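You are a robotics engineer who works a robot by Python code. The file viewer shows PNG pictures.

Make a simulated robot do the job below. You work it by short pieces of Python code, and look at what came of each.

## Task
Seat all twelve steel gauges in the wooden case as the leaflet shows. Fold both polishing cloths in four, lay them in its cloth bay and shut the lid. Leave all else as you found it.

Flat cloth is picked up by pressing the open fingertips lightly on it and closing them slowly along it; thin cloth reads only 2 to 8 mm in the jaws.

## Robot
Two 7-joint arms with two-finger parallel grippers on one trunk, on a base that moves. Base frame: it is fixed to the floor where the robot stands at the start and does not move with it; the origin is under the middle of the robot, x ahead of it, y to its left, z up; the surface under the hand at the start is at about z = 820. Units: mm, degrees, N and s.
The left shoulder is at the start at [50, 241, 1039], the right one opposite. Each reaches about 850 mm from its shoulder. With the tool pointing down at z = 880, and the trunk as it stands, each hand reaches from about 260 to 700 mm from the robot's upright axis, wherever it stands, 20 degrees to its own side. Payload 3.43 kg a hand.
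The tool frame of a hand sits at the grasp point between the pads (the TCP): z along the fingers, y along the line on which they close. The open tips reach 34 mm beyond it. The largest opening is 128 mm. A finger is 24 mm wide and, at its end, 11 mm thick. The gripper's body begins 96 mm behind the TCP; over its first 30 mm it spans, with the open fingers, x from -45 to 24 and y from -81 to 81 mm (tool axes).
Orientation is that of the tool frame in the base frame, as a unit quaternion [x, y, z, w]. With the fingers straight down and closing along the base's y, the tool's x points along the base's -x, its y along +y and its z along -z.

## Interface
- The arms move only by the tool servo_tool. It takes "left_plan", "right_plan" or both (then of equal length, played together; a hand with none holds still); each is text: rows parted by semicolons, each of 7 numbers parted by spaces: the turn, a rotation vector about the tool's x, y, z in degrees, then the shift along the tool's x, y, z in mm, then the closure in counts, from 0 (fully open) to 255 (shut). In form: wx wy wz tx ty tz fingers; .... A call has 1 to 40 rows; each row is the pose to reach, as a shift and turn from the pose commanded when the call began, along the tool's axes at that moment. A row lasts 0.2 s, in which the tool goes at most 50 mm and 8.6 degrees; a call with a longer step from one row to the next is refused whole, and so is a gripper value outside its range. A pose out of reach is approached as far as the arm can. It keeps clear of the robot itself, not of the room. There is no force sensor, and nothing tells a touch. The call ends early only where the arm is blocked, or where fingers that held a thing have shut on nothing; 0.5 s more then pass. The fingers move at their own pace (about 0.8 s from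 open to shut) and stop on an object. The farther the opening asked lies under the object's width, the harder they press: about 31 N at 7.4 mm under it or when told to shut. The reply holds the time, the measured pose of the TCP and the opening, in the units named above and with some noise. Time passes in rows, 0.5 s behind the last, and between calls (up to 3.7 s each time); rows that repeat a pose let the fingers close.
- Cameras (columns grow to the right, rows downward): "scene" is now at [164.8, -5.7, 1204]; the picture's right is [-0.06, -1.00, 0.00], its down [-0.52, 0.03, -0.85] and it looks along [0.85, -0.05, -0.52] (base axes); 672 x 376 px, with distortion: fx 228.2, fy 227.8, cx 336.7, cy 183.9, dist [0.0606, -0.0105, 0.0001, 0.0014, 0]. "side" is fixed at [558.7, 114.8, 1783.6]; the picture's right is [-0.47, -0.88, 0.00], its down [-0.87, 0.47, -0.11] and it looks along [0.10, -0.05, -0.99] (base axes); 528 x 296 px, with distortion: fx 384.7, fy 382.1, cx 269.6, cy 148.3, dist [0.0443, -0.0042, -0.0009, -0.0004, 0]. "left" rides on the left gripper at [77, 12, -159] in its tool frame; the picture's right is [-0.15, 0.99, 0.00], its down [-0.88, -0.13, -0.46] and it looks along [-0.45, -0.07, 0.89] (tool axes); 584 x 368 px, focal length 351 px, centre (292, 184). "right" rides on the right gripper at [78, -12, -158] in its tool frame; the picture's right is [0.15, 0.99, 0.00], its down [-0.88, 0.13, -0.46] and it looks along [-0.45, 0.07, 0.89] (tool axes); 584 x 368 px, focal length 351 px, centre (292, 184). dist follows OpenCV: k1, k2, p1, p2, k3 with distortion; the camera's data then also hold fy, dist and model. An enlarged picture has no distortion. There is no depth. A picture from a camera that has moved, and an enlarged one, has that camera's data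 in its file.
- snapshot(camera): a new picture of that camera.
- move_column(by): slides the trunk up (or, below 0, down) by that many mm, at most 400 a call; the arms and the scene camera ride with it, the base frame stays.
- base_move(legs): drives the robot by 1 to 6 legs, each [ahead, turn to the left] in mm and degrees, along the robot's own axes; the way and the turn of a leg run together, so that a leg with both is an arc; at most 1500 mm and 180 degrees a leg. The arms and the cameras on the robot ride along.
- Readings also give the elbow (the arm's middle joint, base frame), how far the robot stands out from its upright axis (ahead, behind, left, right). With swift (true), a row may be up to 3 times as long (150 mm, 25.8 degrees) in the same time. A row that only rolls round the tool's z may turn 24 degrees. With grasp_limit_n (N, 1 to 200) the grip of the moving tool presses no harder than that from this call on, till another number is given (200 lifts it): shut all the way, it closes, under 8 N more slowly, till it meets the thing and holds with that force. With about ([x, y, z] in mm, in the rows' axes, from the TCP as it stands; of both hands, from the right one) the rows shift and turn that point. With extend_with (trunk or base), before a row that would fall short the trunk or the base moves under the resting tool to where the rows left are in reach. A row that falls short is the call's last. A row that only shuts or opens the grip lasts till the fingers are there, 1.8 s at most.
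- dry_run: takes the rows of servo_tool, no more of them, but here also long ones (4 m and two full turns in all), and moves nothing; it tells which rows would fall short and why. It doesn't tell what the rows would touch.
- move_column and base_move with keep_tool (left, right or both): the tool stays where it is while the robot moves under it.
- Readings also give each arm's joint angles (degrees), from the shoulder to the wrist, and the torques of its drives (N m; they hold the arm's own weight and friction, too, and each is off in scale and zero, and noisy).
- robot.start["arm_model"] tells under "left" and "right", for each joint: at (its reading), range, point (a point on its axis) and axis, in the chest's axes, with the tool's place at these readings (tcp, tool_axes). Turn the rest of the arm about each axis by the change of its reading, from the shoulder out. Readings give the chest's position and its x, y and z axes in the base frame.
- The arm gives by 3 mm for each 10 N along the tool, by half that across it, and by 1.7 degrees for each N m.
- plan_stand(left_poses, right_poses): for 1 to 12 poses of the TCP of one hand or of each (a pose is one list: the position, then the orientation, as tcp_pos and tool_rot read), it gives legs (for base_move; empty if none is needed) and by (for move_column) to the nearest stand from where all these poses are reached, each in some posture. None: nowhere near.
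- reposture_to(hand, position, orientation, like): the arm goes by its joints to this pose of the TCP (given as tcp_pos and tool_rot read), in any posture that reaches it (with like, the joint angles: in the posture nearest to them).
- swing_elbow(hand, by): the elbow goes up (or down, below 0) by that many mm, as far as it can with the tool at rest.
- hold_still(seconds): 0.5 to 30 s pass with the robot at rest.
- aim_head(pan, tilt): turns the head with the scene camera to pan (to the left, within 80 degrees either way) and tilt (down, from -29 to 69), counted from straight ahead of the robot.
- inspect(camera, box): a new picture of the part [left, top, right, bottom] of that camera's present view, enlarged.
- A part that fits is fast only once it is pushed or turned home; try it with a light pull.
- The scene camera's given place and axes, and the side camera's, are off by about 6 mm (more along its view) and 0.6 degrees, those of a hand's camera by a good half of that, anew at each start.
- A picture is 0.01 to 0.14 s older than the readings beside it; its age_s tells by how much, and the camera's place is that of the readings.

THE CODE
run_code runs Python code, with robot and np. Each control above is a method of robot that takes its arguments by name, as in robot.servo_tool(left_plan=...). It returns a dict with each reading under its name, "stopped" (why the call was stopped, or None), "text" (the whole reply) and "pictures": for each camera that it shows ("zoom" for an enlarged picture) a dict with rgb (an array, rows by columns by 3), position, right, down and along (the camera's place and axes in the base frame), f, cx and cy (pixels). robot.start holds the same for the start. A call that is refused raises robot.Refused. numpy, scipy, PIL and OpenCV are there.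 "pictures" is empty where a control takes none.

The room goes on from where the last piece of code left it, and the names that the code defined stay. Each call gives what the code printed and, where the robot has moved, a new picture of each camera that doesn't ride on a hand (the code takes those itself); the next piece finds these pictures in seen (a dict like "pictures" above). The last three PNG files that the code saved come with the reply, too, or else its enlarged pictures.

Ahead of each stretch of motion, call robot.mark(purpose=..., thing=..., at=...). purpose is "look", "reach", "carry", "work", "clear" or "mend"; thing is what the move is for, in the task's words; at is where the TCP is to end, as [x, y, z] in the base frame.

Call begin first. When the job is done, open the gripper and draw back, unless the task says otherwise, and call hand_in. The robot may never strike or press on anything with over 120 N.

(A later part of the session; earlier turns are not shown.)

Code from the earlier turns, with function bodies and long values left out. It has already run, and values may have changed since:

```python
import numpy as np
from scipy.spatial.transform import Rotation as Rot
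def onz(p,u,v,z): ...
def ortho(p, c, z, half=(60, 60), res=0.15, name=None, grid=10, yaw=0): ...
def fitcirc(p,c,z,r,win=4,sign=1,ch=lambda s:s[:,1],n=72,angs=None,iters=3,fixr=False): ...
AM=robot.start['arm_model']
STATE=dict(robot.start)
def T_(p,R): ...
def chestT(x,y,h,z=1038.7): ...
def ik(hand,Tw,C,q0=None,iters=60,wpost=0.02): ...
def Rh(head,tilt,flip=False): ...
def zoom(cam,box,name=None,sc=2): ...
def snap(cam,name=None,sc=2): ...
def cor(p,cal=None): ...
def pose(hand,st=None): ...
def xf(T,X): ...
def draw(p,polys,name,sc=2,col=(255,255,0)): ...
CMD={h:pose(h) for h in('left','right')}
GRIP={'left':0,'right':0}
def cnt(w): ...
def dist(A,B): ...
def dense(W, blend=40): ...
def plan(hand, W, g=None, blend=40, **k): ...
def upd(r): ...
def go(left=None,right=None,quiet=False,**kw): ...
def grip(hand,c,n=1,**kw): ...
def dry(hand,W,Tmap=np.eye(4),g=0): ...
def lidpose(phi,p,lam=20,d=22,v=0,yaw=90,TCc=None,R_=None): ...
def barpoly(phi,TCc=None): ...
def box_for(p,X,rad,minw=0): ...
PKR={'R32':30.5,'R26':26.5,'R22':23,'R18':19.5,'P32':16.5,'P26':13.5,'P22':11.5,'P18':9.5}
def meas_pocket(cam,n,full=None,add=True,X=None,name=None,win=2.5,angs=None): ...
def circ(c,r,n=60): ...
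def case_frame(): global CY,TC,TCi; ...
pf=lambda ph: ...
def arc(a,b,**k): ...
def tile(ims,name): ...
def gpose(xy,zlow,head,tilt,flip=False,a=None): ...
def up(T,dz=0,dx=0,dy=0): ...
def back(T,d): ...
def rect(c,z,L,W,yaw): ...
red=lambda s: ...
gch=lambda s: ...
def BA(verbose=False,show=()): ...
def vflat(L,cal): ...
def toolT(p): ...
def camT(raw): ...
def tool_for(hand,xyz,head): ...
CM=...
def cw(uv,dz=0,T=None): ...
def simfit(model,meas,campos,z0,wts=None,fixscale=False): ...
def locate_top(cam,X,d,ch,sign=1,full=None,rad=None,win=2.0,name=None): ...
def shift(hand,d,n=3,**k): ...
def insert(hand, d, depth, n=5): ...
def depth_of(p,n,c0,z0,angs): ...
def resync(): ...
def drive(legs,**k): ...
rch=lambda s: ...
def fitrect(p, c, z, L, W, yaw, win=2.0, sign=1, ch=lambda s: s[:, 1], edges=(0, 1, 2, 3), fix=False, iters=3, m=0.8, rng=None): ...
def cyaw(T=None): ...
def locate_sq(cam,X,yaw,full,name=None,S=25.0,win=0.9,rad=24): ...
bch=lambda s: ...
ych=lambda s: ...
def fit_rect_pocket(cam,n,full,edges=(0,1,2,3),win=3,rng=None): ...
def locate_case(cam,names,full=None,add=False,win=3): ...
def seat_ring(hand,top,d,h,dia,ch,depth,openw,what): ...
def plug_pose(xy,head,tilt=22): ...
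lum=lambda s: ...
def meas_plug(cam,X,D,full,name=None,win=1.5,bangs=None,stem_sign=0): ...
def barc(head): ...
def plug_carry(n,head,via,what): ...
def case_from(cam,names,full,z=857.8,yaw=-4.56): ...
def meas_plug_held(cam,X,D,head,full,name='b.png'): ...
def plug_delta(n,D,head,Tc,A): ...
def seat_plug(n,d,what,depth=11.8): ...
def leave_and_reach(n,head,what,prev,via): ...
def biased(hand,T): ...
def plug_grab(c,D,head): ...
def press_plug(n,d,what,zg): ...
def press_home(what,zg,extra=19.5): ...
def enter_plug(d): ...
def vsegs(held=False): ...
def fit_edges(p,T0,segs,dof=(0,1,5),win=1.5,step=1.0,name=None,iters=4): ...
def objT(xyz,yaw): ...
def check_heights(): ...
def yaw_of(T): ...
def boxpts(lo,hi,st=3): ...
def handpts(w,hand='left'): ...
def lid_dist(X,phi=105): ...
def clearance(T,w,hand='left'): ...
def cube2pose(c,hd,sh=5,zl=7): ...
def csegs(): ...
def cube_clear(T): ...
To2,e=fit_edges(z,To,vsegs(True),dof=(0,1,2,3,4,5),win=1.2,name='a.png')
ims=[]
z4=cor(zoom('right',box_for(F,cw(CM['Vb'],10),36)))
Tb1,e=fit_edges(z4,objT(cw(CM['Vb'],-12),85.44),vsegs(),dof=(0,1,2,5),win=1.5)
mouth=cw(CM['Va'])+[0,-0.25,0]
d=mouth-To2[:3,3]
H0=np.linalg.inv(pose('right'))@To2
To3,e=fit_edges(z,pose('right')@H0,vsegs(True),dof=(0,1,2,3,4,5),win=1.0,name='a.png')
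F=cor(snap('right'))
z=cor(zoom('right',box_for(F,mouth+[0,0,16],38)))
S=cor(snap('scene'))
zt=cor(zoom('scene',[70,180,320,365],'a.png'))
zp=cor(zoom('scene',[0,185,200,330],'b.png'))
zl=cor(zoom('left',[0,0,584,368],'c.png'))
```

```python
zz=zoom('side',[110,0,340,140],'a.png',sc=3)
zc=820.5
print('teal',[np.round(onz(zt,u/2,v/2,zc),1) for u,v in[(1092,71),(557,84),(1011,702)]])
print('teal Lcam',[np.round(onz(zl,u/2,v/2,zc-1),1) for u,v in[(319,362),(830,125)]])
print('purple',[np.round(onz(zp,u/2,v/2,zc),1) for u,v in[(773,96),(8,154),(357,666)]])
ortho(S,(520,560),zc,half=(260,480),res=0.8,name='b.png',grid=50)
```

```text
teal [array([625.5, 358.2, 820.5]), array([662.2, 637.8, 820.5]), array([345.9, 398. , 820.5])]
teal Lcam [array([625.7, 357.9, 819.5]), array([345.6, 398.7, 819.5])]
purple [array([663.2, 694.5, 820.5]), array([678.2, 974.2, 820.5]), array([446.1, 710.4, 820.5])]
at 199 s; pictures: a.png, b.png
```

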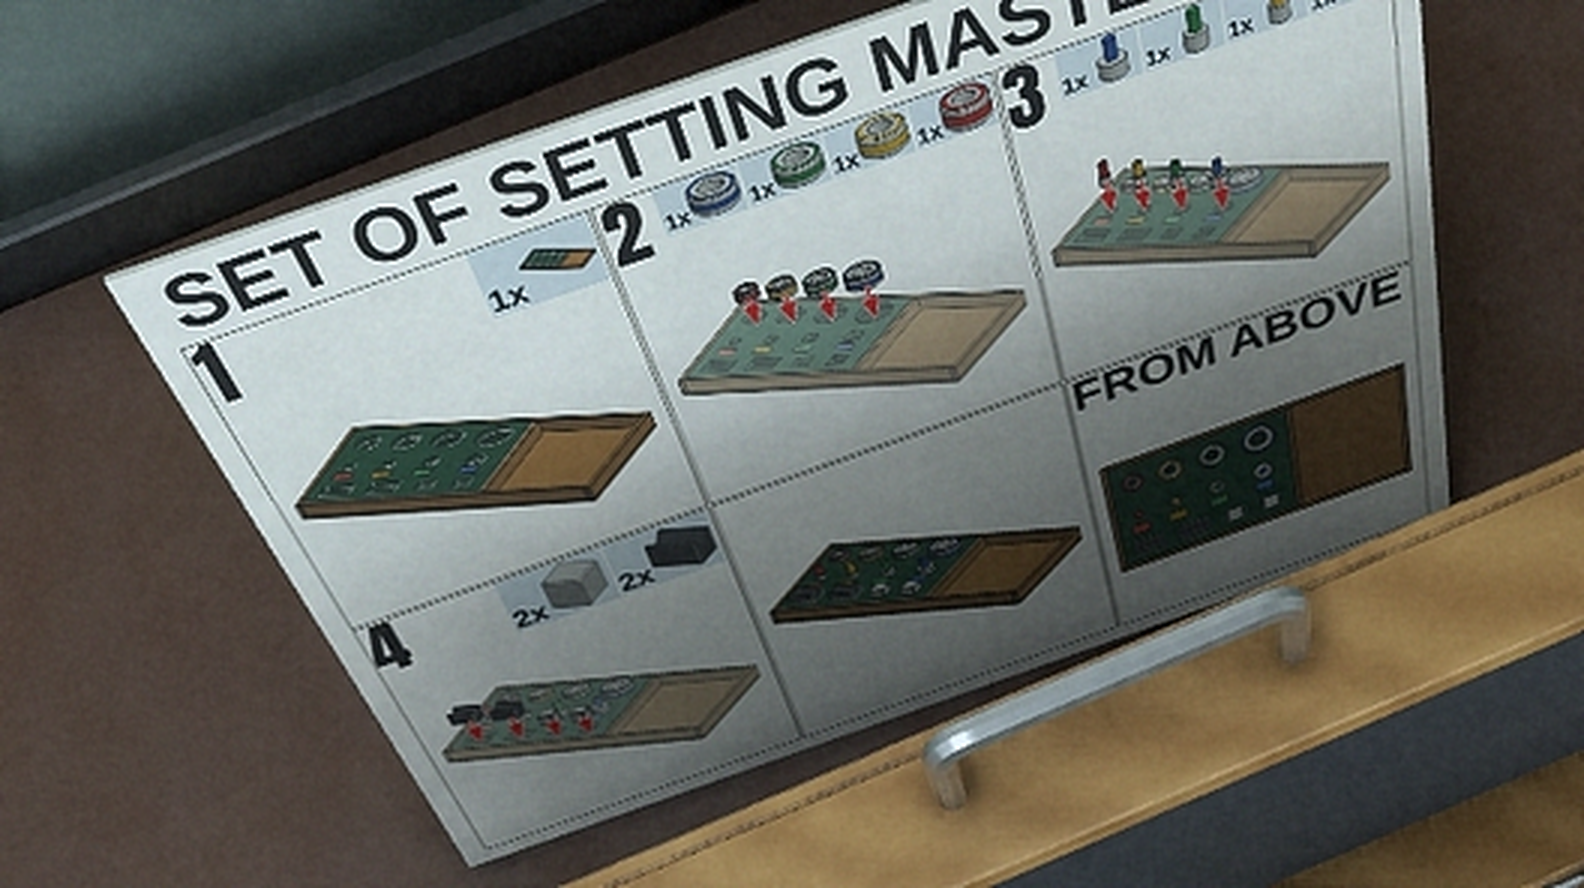

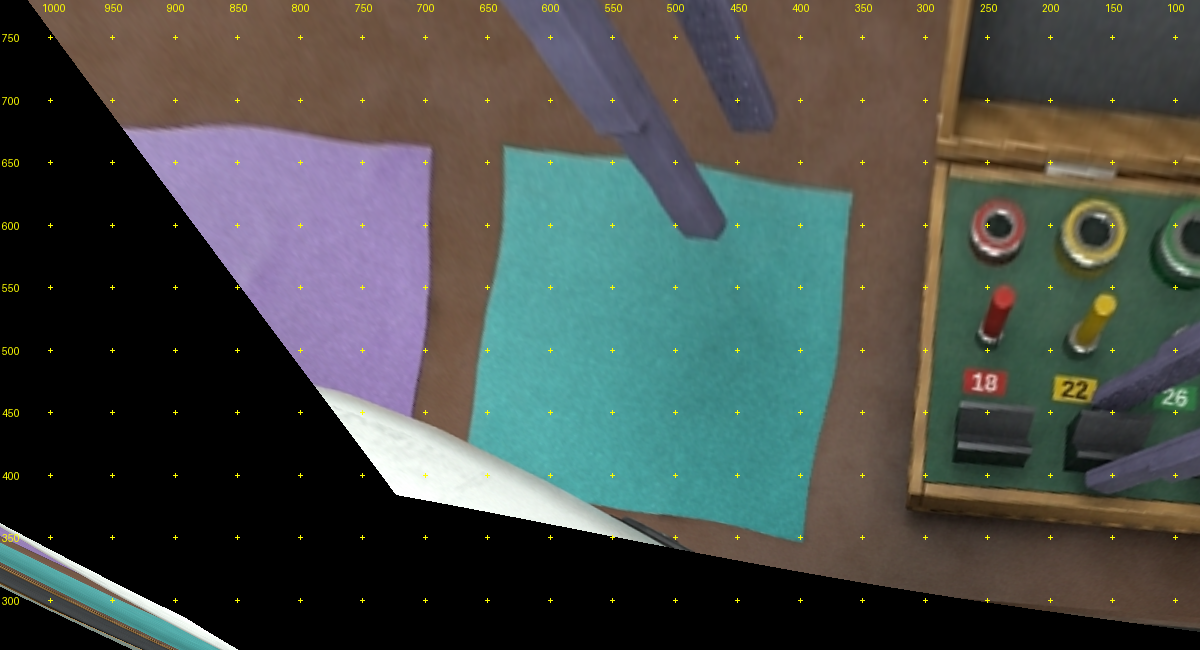

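```python
def pp(hand,c,ztip,psi,s,tilt,pitch=0,flip=True,low=False):
    # pair pose: fingertip centre at c +- s across psi; tilt outward; pitch: tips point toward psi
    sg=1 if hand=='left' else -1; a=np.radians(psi); lat=np.array([-np.sin(a),np.cos(a),0])
    R=Rot.from_rotvec(-lat*np.radians(pitch))*Rh(psi-90*sg,tilt,flip); M=R.as_matrix()
    tip=np.r_[c[0],c[1],ztip]+sg*s*lat
    if low: tip[2]+=10.5*np.sin(np.radians(tilt))
    return biased(hand,T_(tip-34*M[:,2],R))
def leg_to(st,a,t):
    x,y,h=st
    if abs(t)<1e-6: return (x+a*np.cos(np.radians(h)),y+a*np.sin(np.radians(h)),h)
    R_=a/np.radians(t); return (x+R_*(np.sin(np.radians(h+t))-np.sin(np.radians(h))),y-R_*(np.cos(np.radians(h+t))-np.cos(np.radians(h))),h+t)
def now(): return tuple(STATE['robot x, y, heading'])
def scan(hand,W,st,q0=None,pr=True):
    C=chestT(*st); q=np.array(STATE[hand+'_joint angles'] if q0 is None else q0,float); out=[]
    for T in W:
        q,e,el,wr=ik(hand,T,C,q); out.append(e); rel=xf(np.linalg.inv(C),wr)[0]
        if pr: print(' ',hand,np.round(q),'e %.1f'%e,'el',np.round(el),'wr rel',np.round(rel))
    return max(out)
print(AM['left']['range'],AM['right']['range'])
ct=np.array([504.,518]); psi=-7.8; f=np.array([np.cos(np.radians(psi)),np.sin(np.radians(psi))])
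for leg in [(0,42),(-70,38),(-70,45)]:
    st=leg_to(now(),*leg); print(leg,np.round(st,1))
    for h in('left','right'):
        W=[pp(h,ct,880,psi,122,12),pp(h,ct,822,psi,122,12),pp(h,ct+130*f,965,psi,122,12,15),pp(h,ct-35*f,833,psi,122,12,30)]
        scan(h,W,st)
        print(dry(h,W,chestT(*now())@np.linalg.inv(chestT(*st))))
```

```text
[[-66.0, 170.0], [-23.0, 147.0], [-147.0, 147.0], [2.0, 144.0], [-164.0, 164.0], [-115.0, 115.0], [-172.0, 172.0]] [[-66.0, 170.0], [-23.0, 147.0], [-147.0, 147.0], [2.0, 144.0], [-164.0, 164.0], [-115.0, 115.0], [-172.0, 172.0]]
(0, 42) [109.8 388.4  10.7]
  left [ 111.   45. -100.   97.  -64.   87.  -57.] e 0.0 el [ 292.  876. 1121.] wr rel [470. 222. 105.]
  left [102.  46. -98. 100. -71.  83. -56.] e 0.0 el [ 296.  882. 1085.] wr rel [470. 222.  47.]
  left [112.  32. -92.  73. -70.  86. -66.] e 0.0 el [ 337.  826. 1140.] wr rel [528. 203. 182.]
  left [ 96.  74. -91. 136. -98.  62. -46.] e 0.0 el [ 164.  941. 1049.] wr rel [311. 276.  24.]
every row is in reach
  right [ 121.   35. -103.  119.  -67.   72.    8.] e 0.0 el [ 459.   43. 1170.] wr rel [ 355. -115.  105.]
  right [ 108.   36. -100.  121.  -80.   72.   12.] e 0.0 el [ 480.   42. 1116.] wr rel [ 355. -115.   47.]
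  right [120.  35. -94. 101. -77.  85.  -6.] e 0.0 el [ 462.   47. 1169.] wr rel [ 413. -134.  181.]
  right [ 120.   16. -104.  142. -105.   81.   54.] e 5.7 el [ 477.  143. 1184.] wr rel [200. -60.  24.]
every row is in reach
(-70, 38) [ 42.7 403.    6.7]
  left [ 110.   40. -100.   84.  -65.   88.  -61.] e 0.0 el [ 279.  858. 1119.] wr rel [518. 232. 105.]
  left [101.  41. -98.  87. -71.  84. -60.] e 0.0 el [ 282.  865. 1085.] wr rel [518. 232.  47.]
  left [110.  25. -92.  55. -71.  87. -73.] e 0.0 el [ 322.  791. 1138.] wr rel [578. 217. 182.]
  left [ 96.  68. -92. 127. -99.  62. -46.] e 0.0 el [ 165.  942. 1052.] wr rel [356. 274.  24.]
every row is in reach
  right [ 116.   31. -103.  103.  -66.   74.   -7.] e 0.0 el [ 385.   57. 1157.] wr rel [ 427. -112.  105.]
  right [ 105.   32. -100.  105.  -77.   73.   -4.] e 0.0 el [ 400.   52. 1107.] wr rel [ 427. -112.   47.]
  right [116.  27. -95.  82. -78.  84. -21.] e 0.0 el [ 391.   79. 1161.] wr rel [ 487. -128.  181.]
  right [ 113.   25. -104.  134. -110.   79.   34.] e 0.0 el [ 400.   89. 1147.] wr rel [265. -70.  23.]
every row is in reach
(-70, 45) [ 42.4 398.8  13.7]
  left [ 108.   28. -100.   75.  -63.   88.  -66.] e 0.0 el [ 265.  834. 1124.] wr rel [544. 171. 105.]
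  left [101.  30. -99.  77. -69.  84. -65.] e 0.0 el [ 268.  842. 1089.] wr rel [544. 171.  47.]
  left [109.  10. -92.  40. -70.  89. -82.] e 0.0 el [ 309.  749. 1138.] wr rel [601. 149. 182.]
  left [ 96.  57. -93. 120. -97.  60. -49.] e 0.0 el [ 153.  931. 1059.] wr rel [388. 233.  24.]
every row is in reach
  right [ 117.   40. -103.  109.  -69.   76.   -2.] e 0.0 el [ 409.   49. 1148.] wr rel [ 411. -159.  105.]
  right [105.  42. -99. 112. -79.  75.   1.] e 0.0 el [ 424.   46. 1100.] wr rel [ 411. -159.   47.]
  right [117.  37. -95.  90. -80.  86. -16.] e 0.0 el [ 415.   68. 1155.] wr rel [ 469. -182.  181.]
  right [ 113.   31. -105.  139. -110.   82.   39.] e 0.0 el [ 430.   99. 1142.] wr rel [256. -98.  23.]
every row is in reach
at 199 s; pictures: scene, side
```

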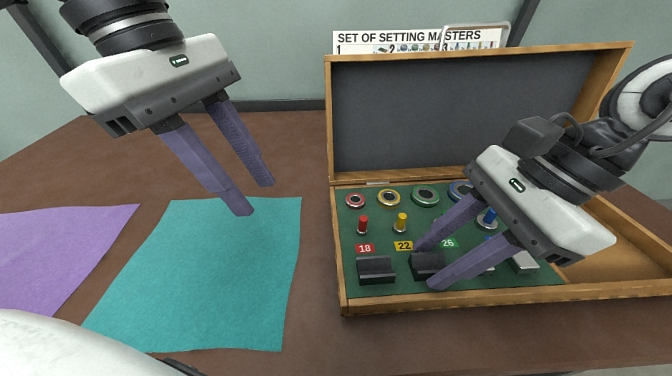

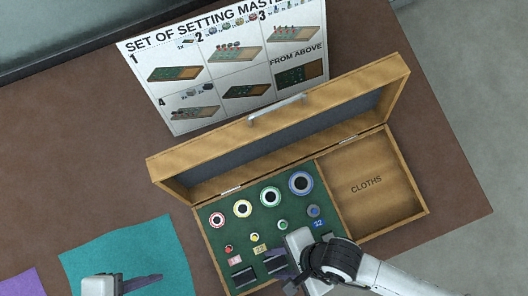

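```python
leg=(-70,38); st=leg_to(now(),*leg); Tm=chestT(*now())@np.linalg.inv(chestT(*st))
TR=Tm@pp('right',ct-25*f,935,psi,122,12)
pr=plan('right',[up(CMD['right'],55),TR],g=[cnt(44),cnt(44)],blend=[25])
print(dry('right',pr[0]),[np.round(xf(T,[0,0,34])[0]) for T in pr[0]],[clearance(T,44,'right') for T in pr[0][-2:]])
for s in np.linspace(0,1,6):
    Tk=chestT(*leg_to(now(),leg[0]*max(s,1e-3),leg[1]*max(s,1e-3)))@np.linalg.inv(chestT(*now())); print(clearance(Tk@TR,44,'right'),clearance(Tk@CMD['left'],44,'left'))
```

```text
every row is in reach [array([403., 184., 883.]), array([406., 181., 915.]), array([412., 172., 924.]), array([418., 163., 928.]), array([424., 153., 930.]), array([430., 144., 932.]), array([435., 135., 933.]), array([438., 130., 935.]), array([439., 128., 935.])] [{'finger': 140.5, 'body': 161.6, 'cam': 169.2}, {'finger': 139.7, 'body': 161.3, 'cam': 166.4}]
{'finger': 139.6, 'body': 161.2, 'cam': 166.3} {'finger': 153.3, 'body': 159.9, 'cam': 216.9}
{'finger': 124.0, 'body': 141.5, 'cam': 158.2} {'finger': 203.2, 'body': 219.2, 'cam': 254.5}
{'finger': 115.8, 'body': 129.6, 'cam': 157.9} {'finger': 260.6, 'body': 284.2, 'cam': 299.1}
{'finger': 115.3, 'body': 125.7, 'cam': 171.4} {'finger': 320.7, 'body': 350.6, 'cam': 350.2}
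{'finger': 126.8, 'body': 131.5, 'cam': 194.2} {'finger': 381.1, 'body': 416.8, 'cam': 404.6}
{'finger': 155.3, 'body': 146.7, 'cam': 229.1} {'finger': 440.9, 'body': 481.8, 'cam': 460.3}
at 199 s; pictures: scene, side
```

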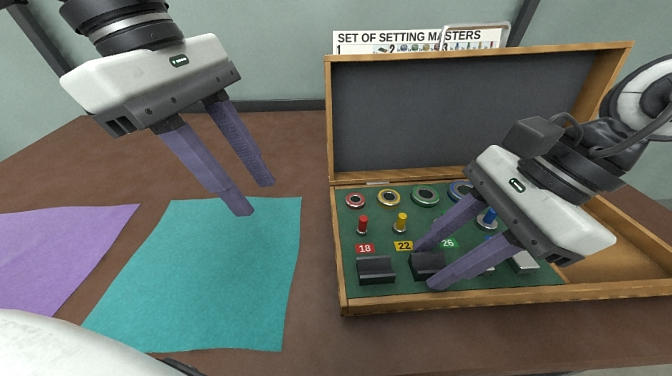

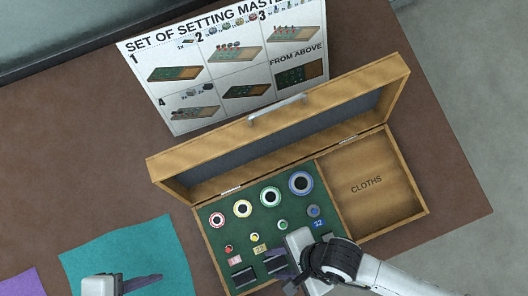

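```python
TR2=up(TR,0,-12,28)
go(right=plan('right',[up(CMD['right'],55),TR2],g=[cnt(44),cnt(44)],blend=[25]))
robot.mark(purpose='reach',thing='teal polishing cloth',at=[float(a) for a in pp('right',ct,822,psi,122,12)[:3,3]])
drive([[-70,38]])
S=cor(snap('scene')); L=cor(snap('left','l.png')); R_=cor(snap('right','r.png'))
```

```text
right t 201.1 pos [423.1 151.4 967.8] err [ 0.94  0.5  -0.46] 0.30 deg w 44.6 q [ 135.   26. -113.  106.  -50.   69.   -7.] elbow [143.0, -52.0, 1236.0] chest z 1038.2
stopped None t 203.3 base [45.5, 404.8, 6.3] chest [45.5, 403.9, 1038.2] L [329.2, 660.0, 1000.1] R [440.6, 405.4, 967.8]
at 203 s; pictures: scene, side, l.png, r.png
```

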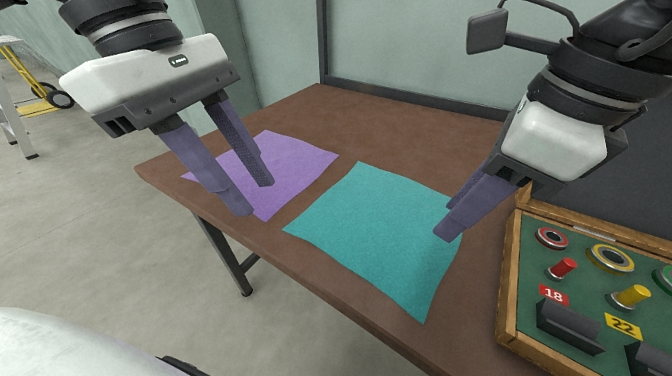

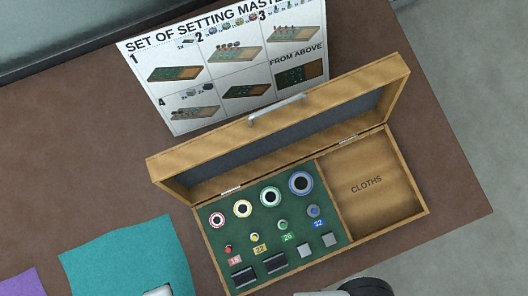

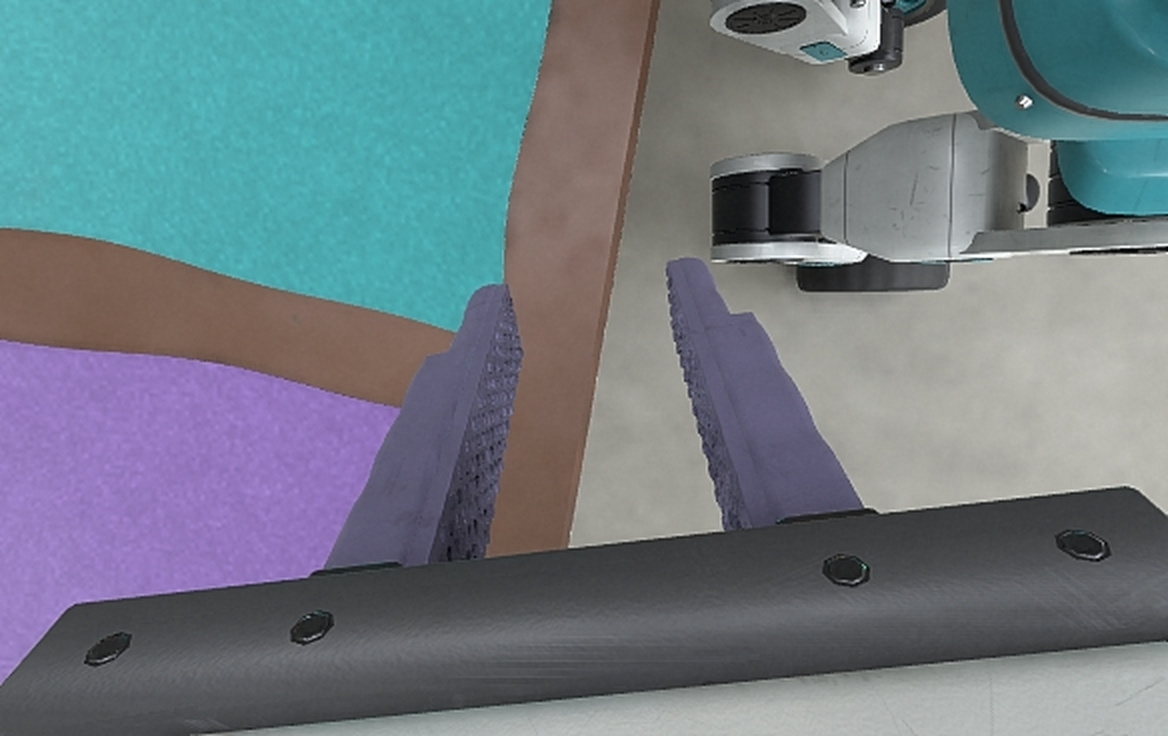

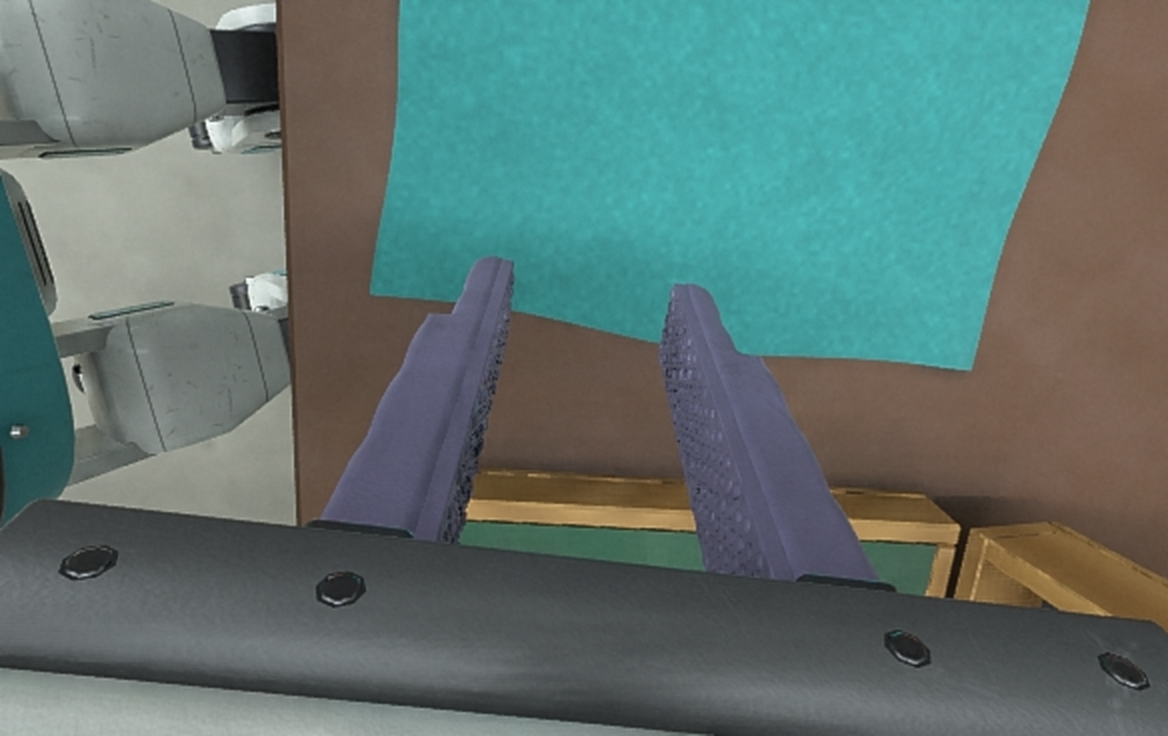

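```python
zt=cor(zoom('scene',[230,140,520,335]))
ortho(zt,(505,520),820.5,half=(180,190),res=0.35,name='a.png',grid=20)
print([np.round(onz(R_,u/2,v/2,820.5),1) for u,v in[(370,294),(972,370)]])
import cv2
def outline(p,c,z,kind,half=(200,200),res=0.5):
    im=np.array(ortho(p,c,z,half=half,res=res,grid=0)).astype(float); r,g,b=im[...,0],im[...,1],im[...,2]
    m=((g>r*1.25)&(b>r*1.2)&(g>60)) if kind=='teal' else ((b>g*1.25)&(r>g*1.08)&(b>110))
    m=cv2.morphologyEx(m.astype(np.uint8),cv2.MORPH_OPEN,np.ones((3,3)))
    cs,_=cv2.findContours(m,cv2.RETR_EXTERNAL,cv2.CHAIN_APPROX_NONE); k=max(cs,key=cv2.contourArea)[:,0,:]
    return np.c_[c[0]+half[0]-(k[:,1]+.5)*res,c[1]+half[1]-(k[:,0]+.5)*res]
O=outline(zt,(505,520),820.5,'teal')
for d in[(1,1),(1,-1),(-1,-1),(-1,1)]: print(d,O[np.argmax(O@np.array(d))])
lat=np.array([-f[1],f[0]]); U=(O-ct)@f; V=(O-ct)@lat
for v in(-122,-60,0,60,122):
    k=np.abs(V-v)<1; print(v,U[k].min(),U[k].max())
k=np.abs(U)<3; print(V[k].min(),V[k].max())
```

```text
[array([346.4, 399.5, 820.5]), array([626.5, 359.7, 820.5])]
(1, 1) [661.75 635.75]
(1, -1) [629.25 398.75]
(-1, -1) [346.75 399.25]
(-1, 1) [381.75 675.75]
-122 -138.94593711131256 18.39289523713589
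-60 -133.28625947698777 142.63689328580418
0 -134.06644280572735 148.5680020649976
60 -132.23404096085403 143.03765289255225
122 -140.71626423799805 140.36420108580256
-146.51864859783754 136.04793848667023
at 203 s; pictures: a.png
```

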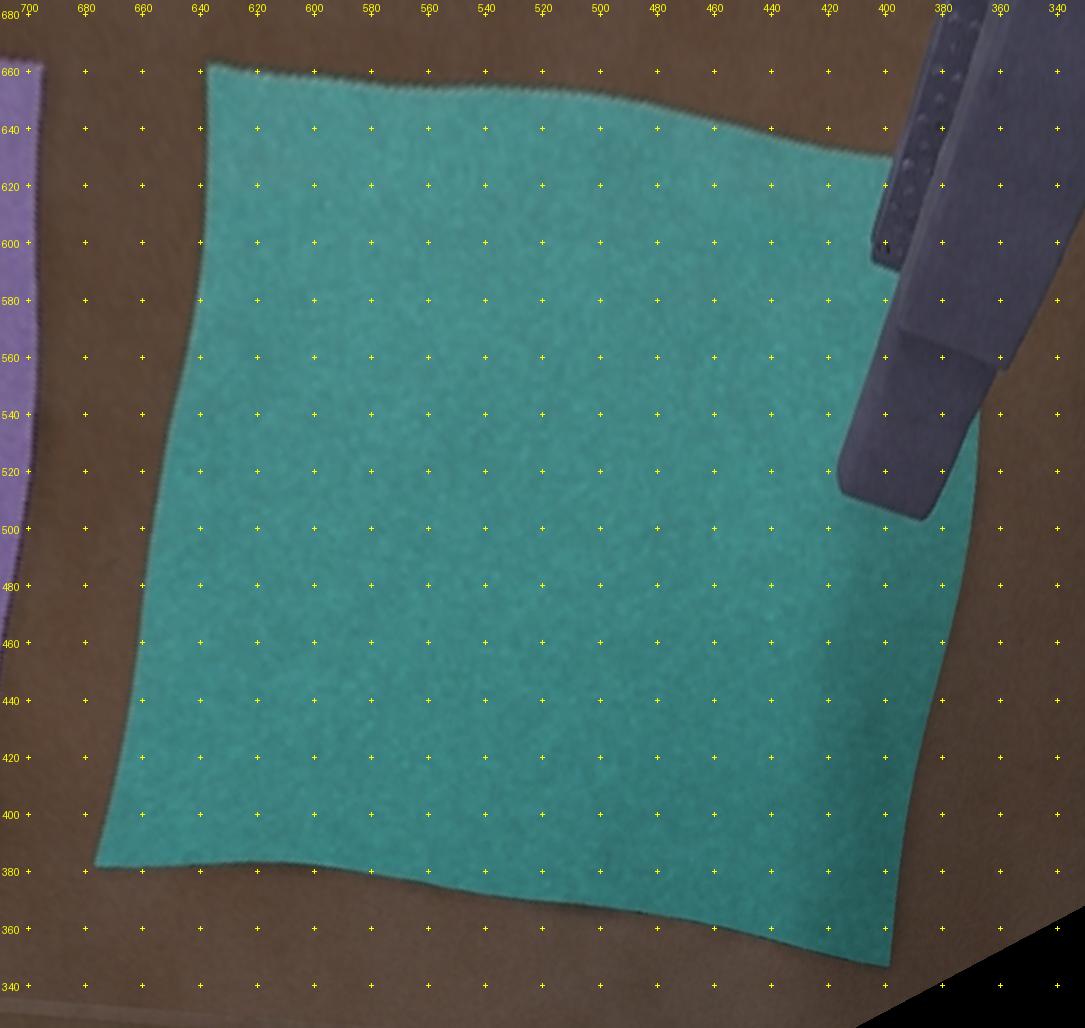

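```python
c1=ct+1.5*f-3*lat; s1=118; tl=10
for sh in(0,20,35):
    for fw,pt in((130,15),(120,20),(110,20)):
        print(sh,fw,pt,clearance(pp('right',c1+fw*f+sh*lat,965,psi,s1,tl,pt),4,'right'))
pls={}
for h in('left','right'):
    pls[h]=plan(h,[pp(h,c1-(10*f),880,psi,s1,tl),pp(h,c1,828,psi,s1,tl,low=True)],g=[cnt(44),cnt(44)],blend=[35],n=10)
    print(dry(h,pls[h][0]),[round(dist(a,b)[0]) for a,b in zip([CMD[h]]+pls[h][0],pls[h][0])],[round(dist(a,b)[1]) for a,b in zip([CMD[h]]+pls[h][0],pls[h][0])])
go(**pls)
L=cor(snap('left','l.png')); R_=cor(snap('right','r.png'))
```

```text
0 130 15 {'finger': 67.3, 'body': 49.0, 'cam': 153.0}
0 120 20 {'finger': 73.9, 'body': 67.1, 'cam': 170.0}
0 110 20 {'finger': 78.0, 'body': 75.8, 'cam': 177.6}
20 130 15 {'finger': 85.6, 'body': 63.8, 'cam': 166.9}
20 120 20 {'finger': 91.2, 'body': 78.6, 'cam': 182.6}
20 110 20 {'finger': 96.1, 'body': 86.1, 'cam': 189.7}
35 130 15 {'finger': 99.6, 'body': 76.5, 'cam': 178.1}
35 120 20 {'finger': 104.6, 'body': 89.2, 'cam': 192.9}
35 110 20 {'finger': 109.1, 'body': 95.9, 'cam': 199.6}
every row is in reach [11, 29, 31, 31, 31, 31, 31, 29, 19, 6] [1, 3, 3, 3, 3, 3, 3, 1, 0, 0]
every row is in reach [5, 14, 15, 15, 15, 15, 15, 14, 9, 3] [0, 0, 0, 0, 0, 0, 0, 0, 0, 0]
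left t 205.8 pos [523.4 638.  863. ] err [-0.38  0.68 -0.31] 0.17 deg w 45.4 q [ 109.   39. -107.   88.  -67.   80.  -59.] elbow [288.0, 856.0, 1114.0] chest z 1038.3
right t 205.8 pos [488.3 392.1 863.6] err [0.04 0.03 0.29] 0.13 deg w 44.6 q [ 124.   24. -121.  104.  -60.   60.  -11.] elbow [379.0, 86.0, 1191.0] chest z 1038.3
at 206 s; pictures: scene, side, l.png, r.png
```

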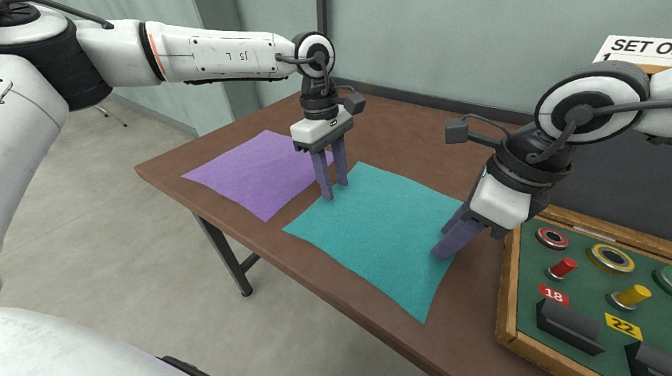

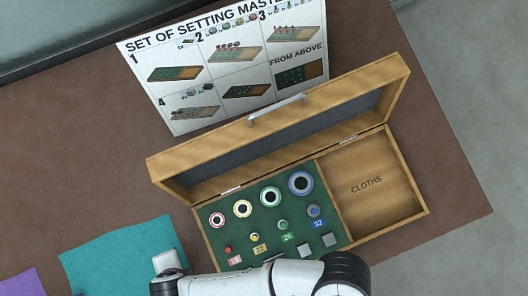

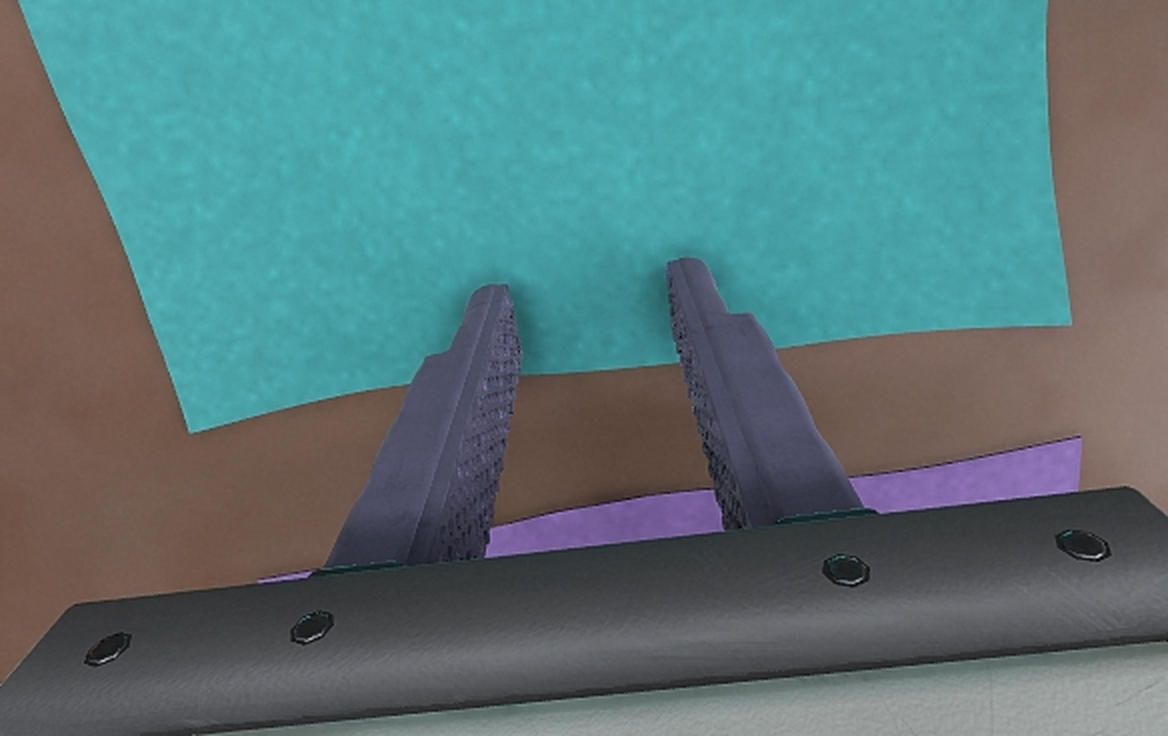

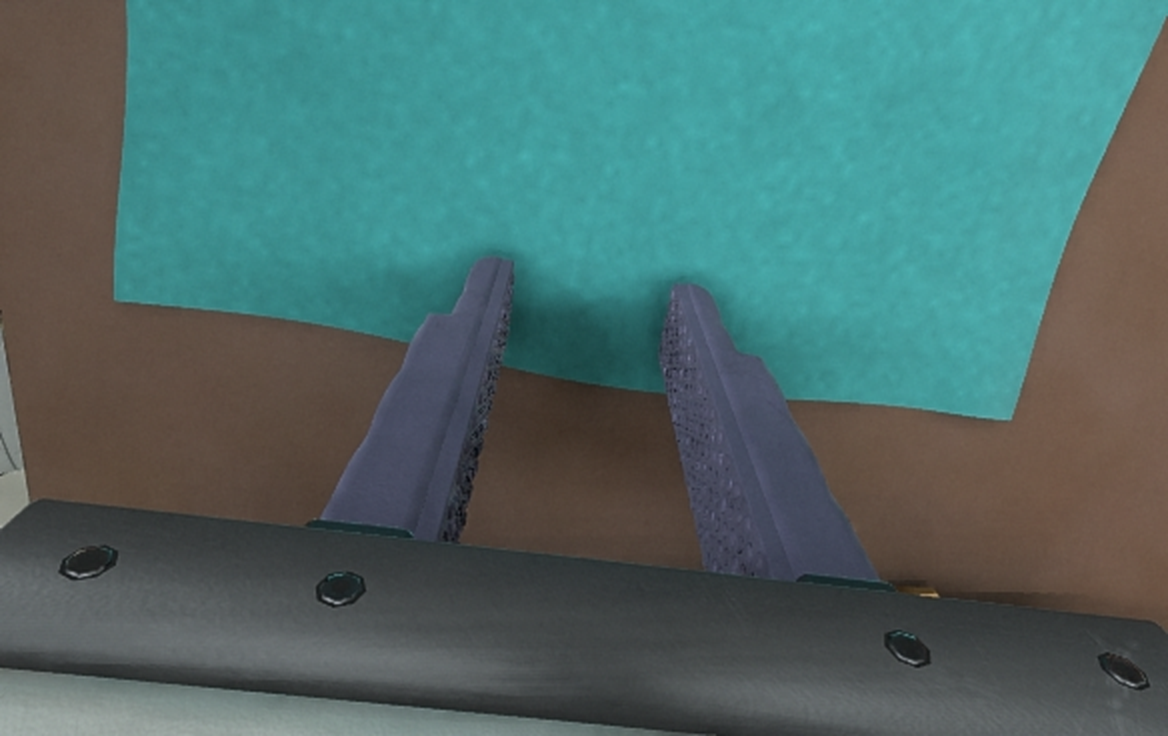

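```python
for h,p,pts in(('left',L,[(190,433),(1071,324)]),('right',R_,[(114,301),(1012,420)])):
    Xs=[onz(p,u/2,v/2,820) for u,v in pts]; tip=xf(pose(h),[0,1.9 if h=='left' else 0,34])[0]
    print(h,np.round(Xs,1),'off along f',round(float(((Xs[0]+Xs[1])/2-tip)[:2]@f),1))
e0={h:pose(h)[:3,3]-CMD[h][:3,3] for h in('left','right')}
tq0={h:np.array(STATE[[k for k in STATE if k.startswith(h) and 'torq' in k][0]]) for h in('left','right')}
print([k for k in STATE])
pls={h:([up(CMD[h],-dz) for dz in(3.5,6.5,8.3,9)],[GRIP[h]]*4) for h in('left','right')}
go(**pls)
for h in pls: print(h,pose(h)[:3,3]-CMD[h][:3,3]-e0[h], np.array(STATE[[k for k in STATE if k.startswith(h) and 'torq' in k][0]])-tq0[h])
```

```text
left [[661.4 638.1 820. ]
 [381.  677.8 820. ]] off along f -2.9
right [[346.4 399.3 820. ]
 [627.3 359.7 820. ]] off along f 0.3
['stopped', 'text', 't', 'left_tcp_pos', 'left_tool_rot', 'left_grip_width', 'left_joint angles', 'left_joint torques', 'left_elbow', 'right_tcp_pos', 'right_tool_rot', 'right_grip_width', 'right_joint angles', 'right_joint torques', 'right_elbow', 'trunk travel left (down, up)', 'robot x, y, heading', 'stands out', 'chest position', 'chest axes', 'head pan, tilt', 'pictures', 'arm_model', "left joints allow a turn about the tool's z of", "right joints allow a turn about the tool's z of"]
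left t 207.3 pos [523.5 637.8 857. ] err [-0.28  0.48  2.69] 0.25 deg w 43.2 q [ 109.   39. -109.   89.  -66.   79.  -59.] elbow [287.0, 856.0, 1115.0] chest z 1037.9
right t 207.3 pos [488.3 392.2 857. ] err [0.04 0.13 2.69] 0.19 deg w 44.6 q [ 123.   24. -121.  104.  -61.   59.  -10.] elbow [380.0, 86.0, 1188.0] chest z 1037.9
left [ 0.1 -0.2  3. ] [-2.19 -0.58 -2.15 -0.32 -0.14  0.01  0.02]
right [0.  0.1 2.4] [-2.55 -1.54 -1.28  0.54  0.05  0.16 -0.05]
at 207 s; pictures: scene, side
```

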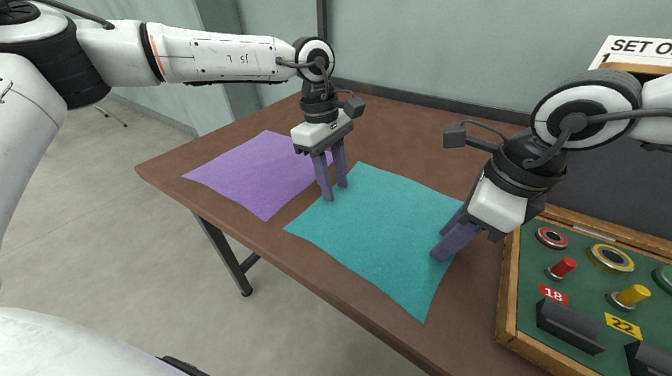

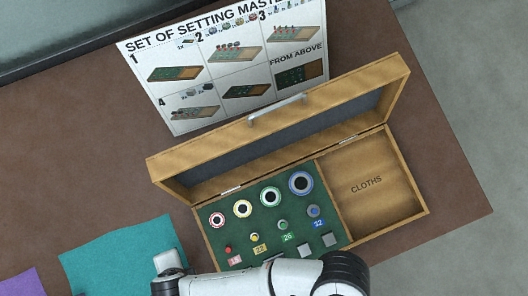

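```python
robot.mark(purpose='work',thing='teal polishing cloth: first fold',at=[float(a) for a in pp('right',c1-35*f,833,psi,s1,tl,30)[:3,3]])
gs=[cnt(w) for w in(37,30,23,16)]+[255]
go(**{h:([CMD[h]]*len(gs),gs) for h in('left','right')})
L=cor(snap('left','l.png')); R_=cor(snap('right','r.png')); z=zoom('scene',[250,130,520,335],'a.png')
```

```text
left t 209.9 pos [523.5 637.4 857.1] err [-0.28  0.08  2.79] 0.33 deg w 2.2 q [ 109.   39. -109.   88.  -66.   79.  -59.] elbow [288.0, 856.0, 1115.0] chest z 1037.9
right t 209.9 pos [488.1 392.9 857. ] err [-0.16  0.83  2.69] 0.33 deg w 2.5 q [ 123.   24. -121.  104.  -61.   59.  -10.] elbow [381.0, 88.0, 1188.0] chest z 1037.9
at 210 s; pictures: scene, side, l.png, r.png, a.png
```

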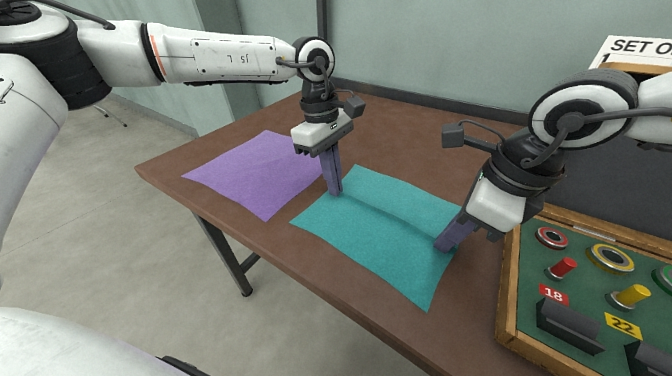

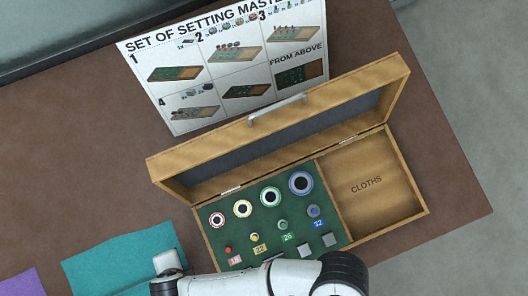

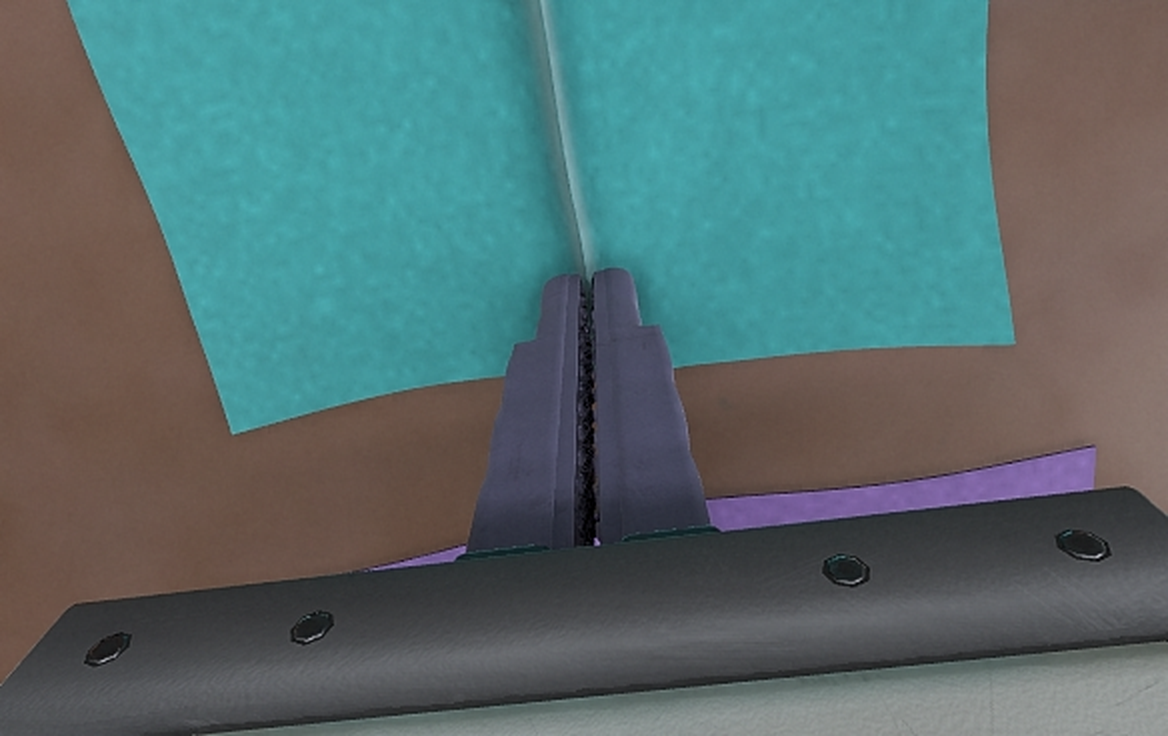

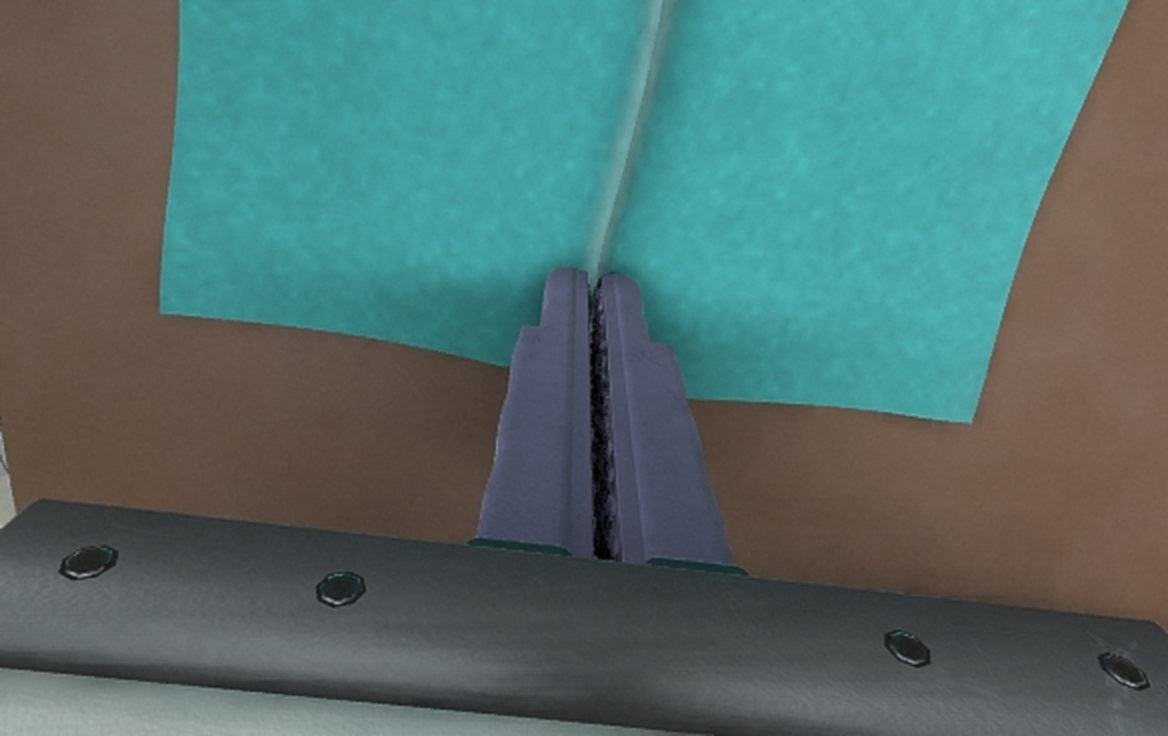

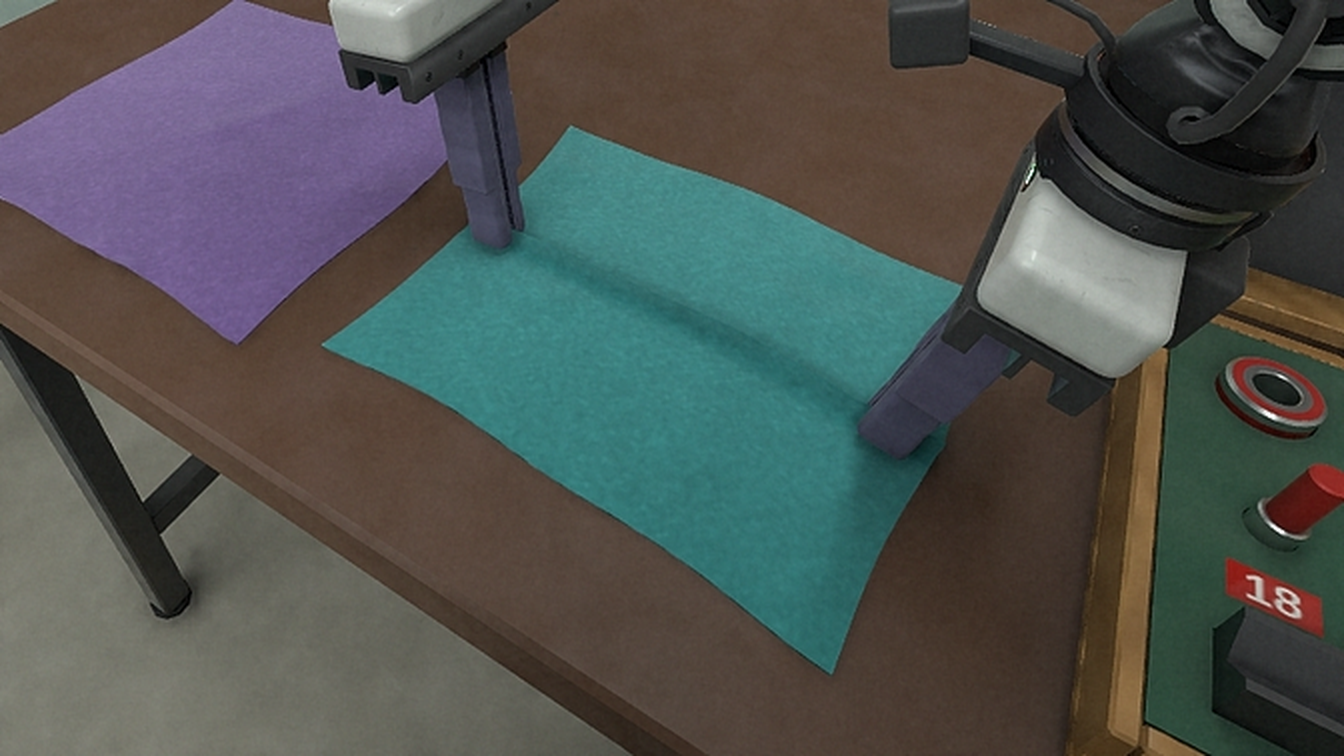

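```python
def pairplan(way,s,tl,psi_default=None,g=None,blend=40,flips=(True,True),**k):
    # way: list of (c, ztip, psi, pitch); both hands on one clock
    out={}; Ds={}
    for h,fl in zip(('left','right'),flips):
        W=[pp(h,c,z,ps,s,tl,pt,fl) for c,z,ps,pt in way]
        Ds[h]=W
    n=max(len(plan(h,Ds[h],blend=blend,**k)[0]) for h in Ds)
    return {h:plan(h,Ds[h],g=g,blend=blend,n=n,**k) for h in Ds}
c2=c1+10*lat
way=[(c1+15*f+3*lat,880,psi,3),(c2+115*f,968,psi,15)]
pls=pairplan(way,s1,tl,blend=50,v=26)
for h in pls: print(dry(h,pls[h][0],g=255))
print([round(float(np.linalg.norm(xf(a,[0,0,34])-xf(b,[0,0,34]))),1) for a,b in zip(pls['left'][0],pls['right'][0])])
go(**pls)
L=cor(snap('left','l.png')); R_=cor(snap('right','r.png')); z=zoom('scene',[280,80,550,285],'a.png')
```

```text
every row is in reach
every row is in reach
[236.0, 236.0, 236.0, 236.0, 236.0, 236.0, 236.0, 236.0, 236.0, 236.0]
left t 212.5 pos [ 630.   633.8 1001. ] err [-0.42  0.99  0.17] 0.33 deg w 2.2 q [ 116.   28. -100.   63.  -67.   84.  -70.] elbow [309.0, 806.0, 1157.0] chest z 1038.2
right t 212.5 pos [ 594.6  388.6 1000.4] err [-0.37  1.06  0.06] 0.39 deg w 2.5 q [ 131.   20. -116.   82.  -61.   72.  -23.] elbow [360.0, 107.0, 1227.0] chest z 1038.2
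at 214 s; pictures: scene, side, l.png, r.png, a.png
```

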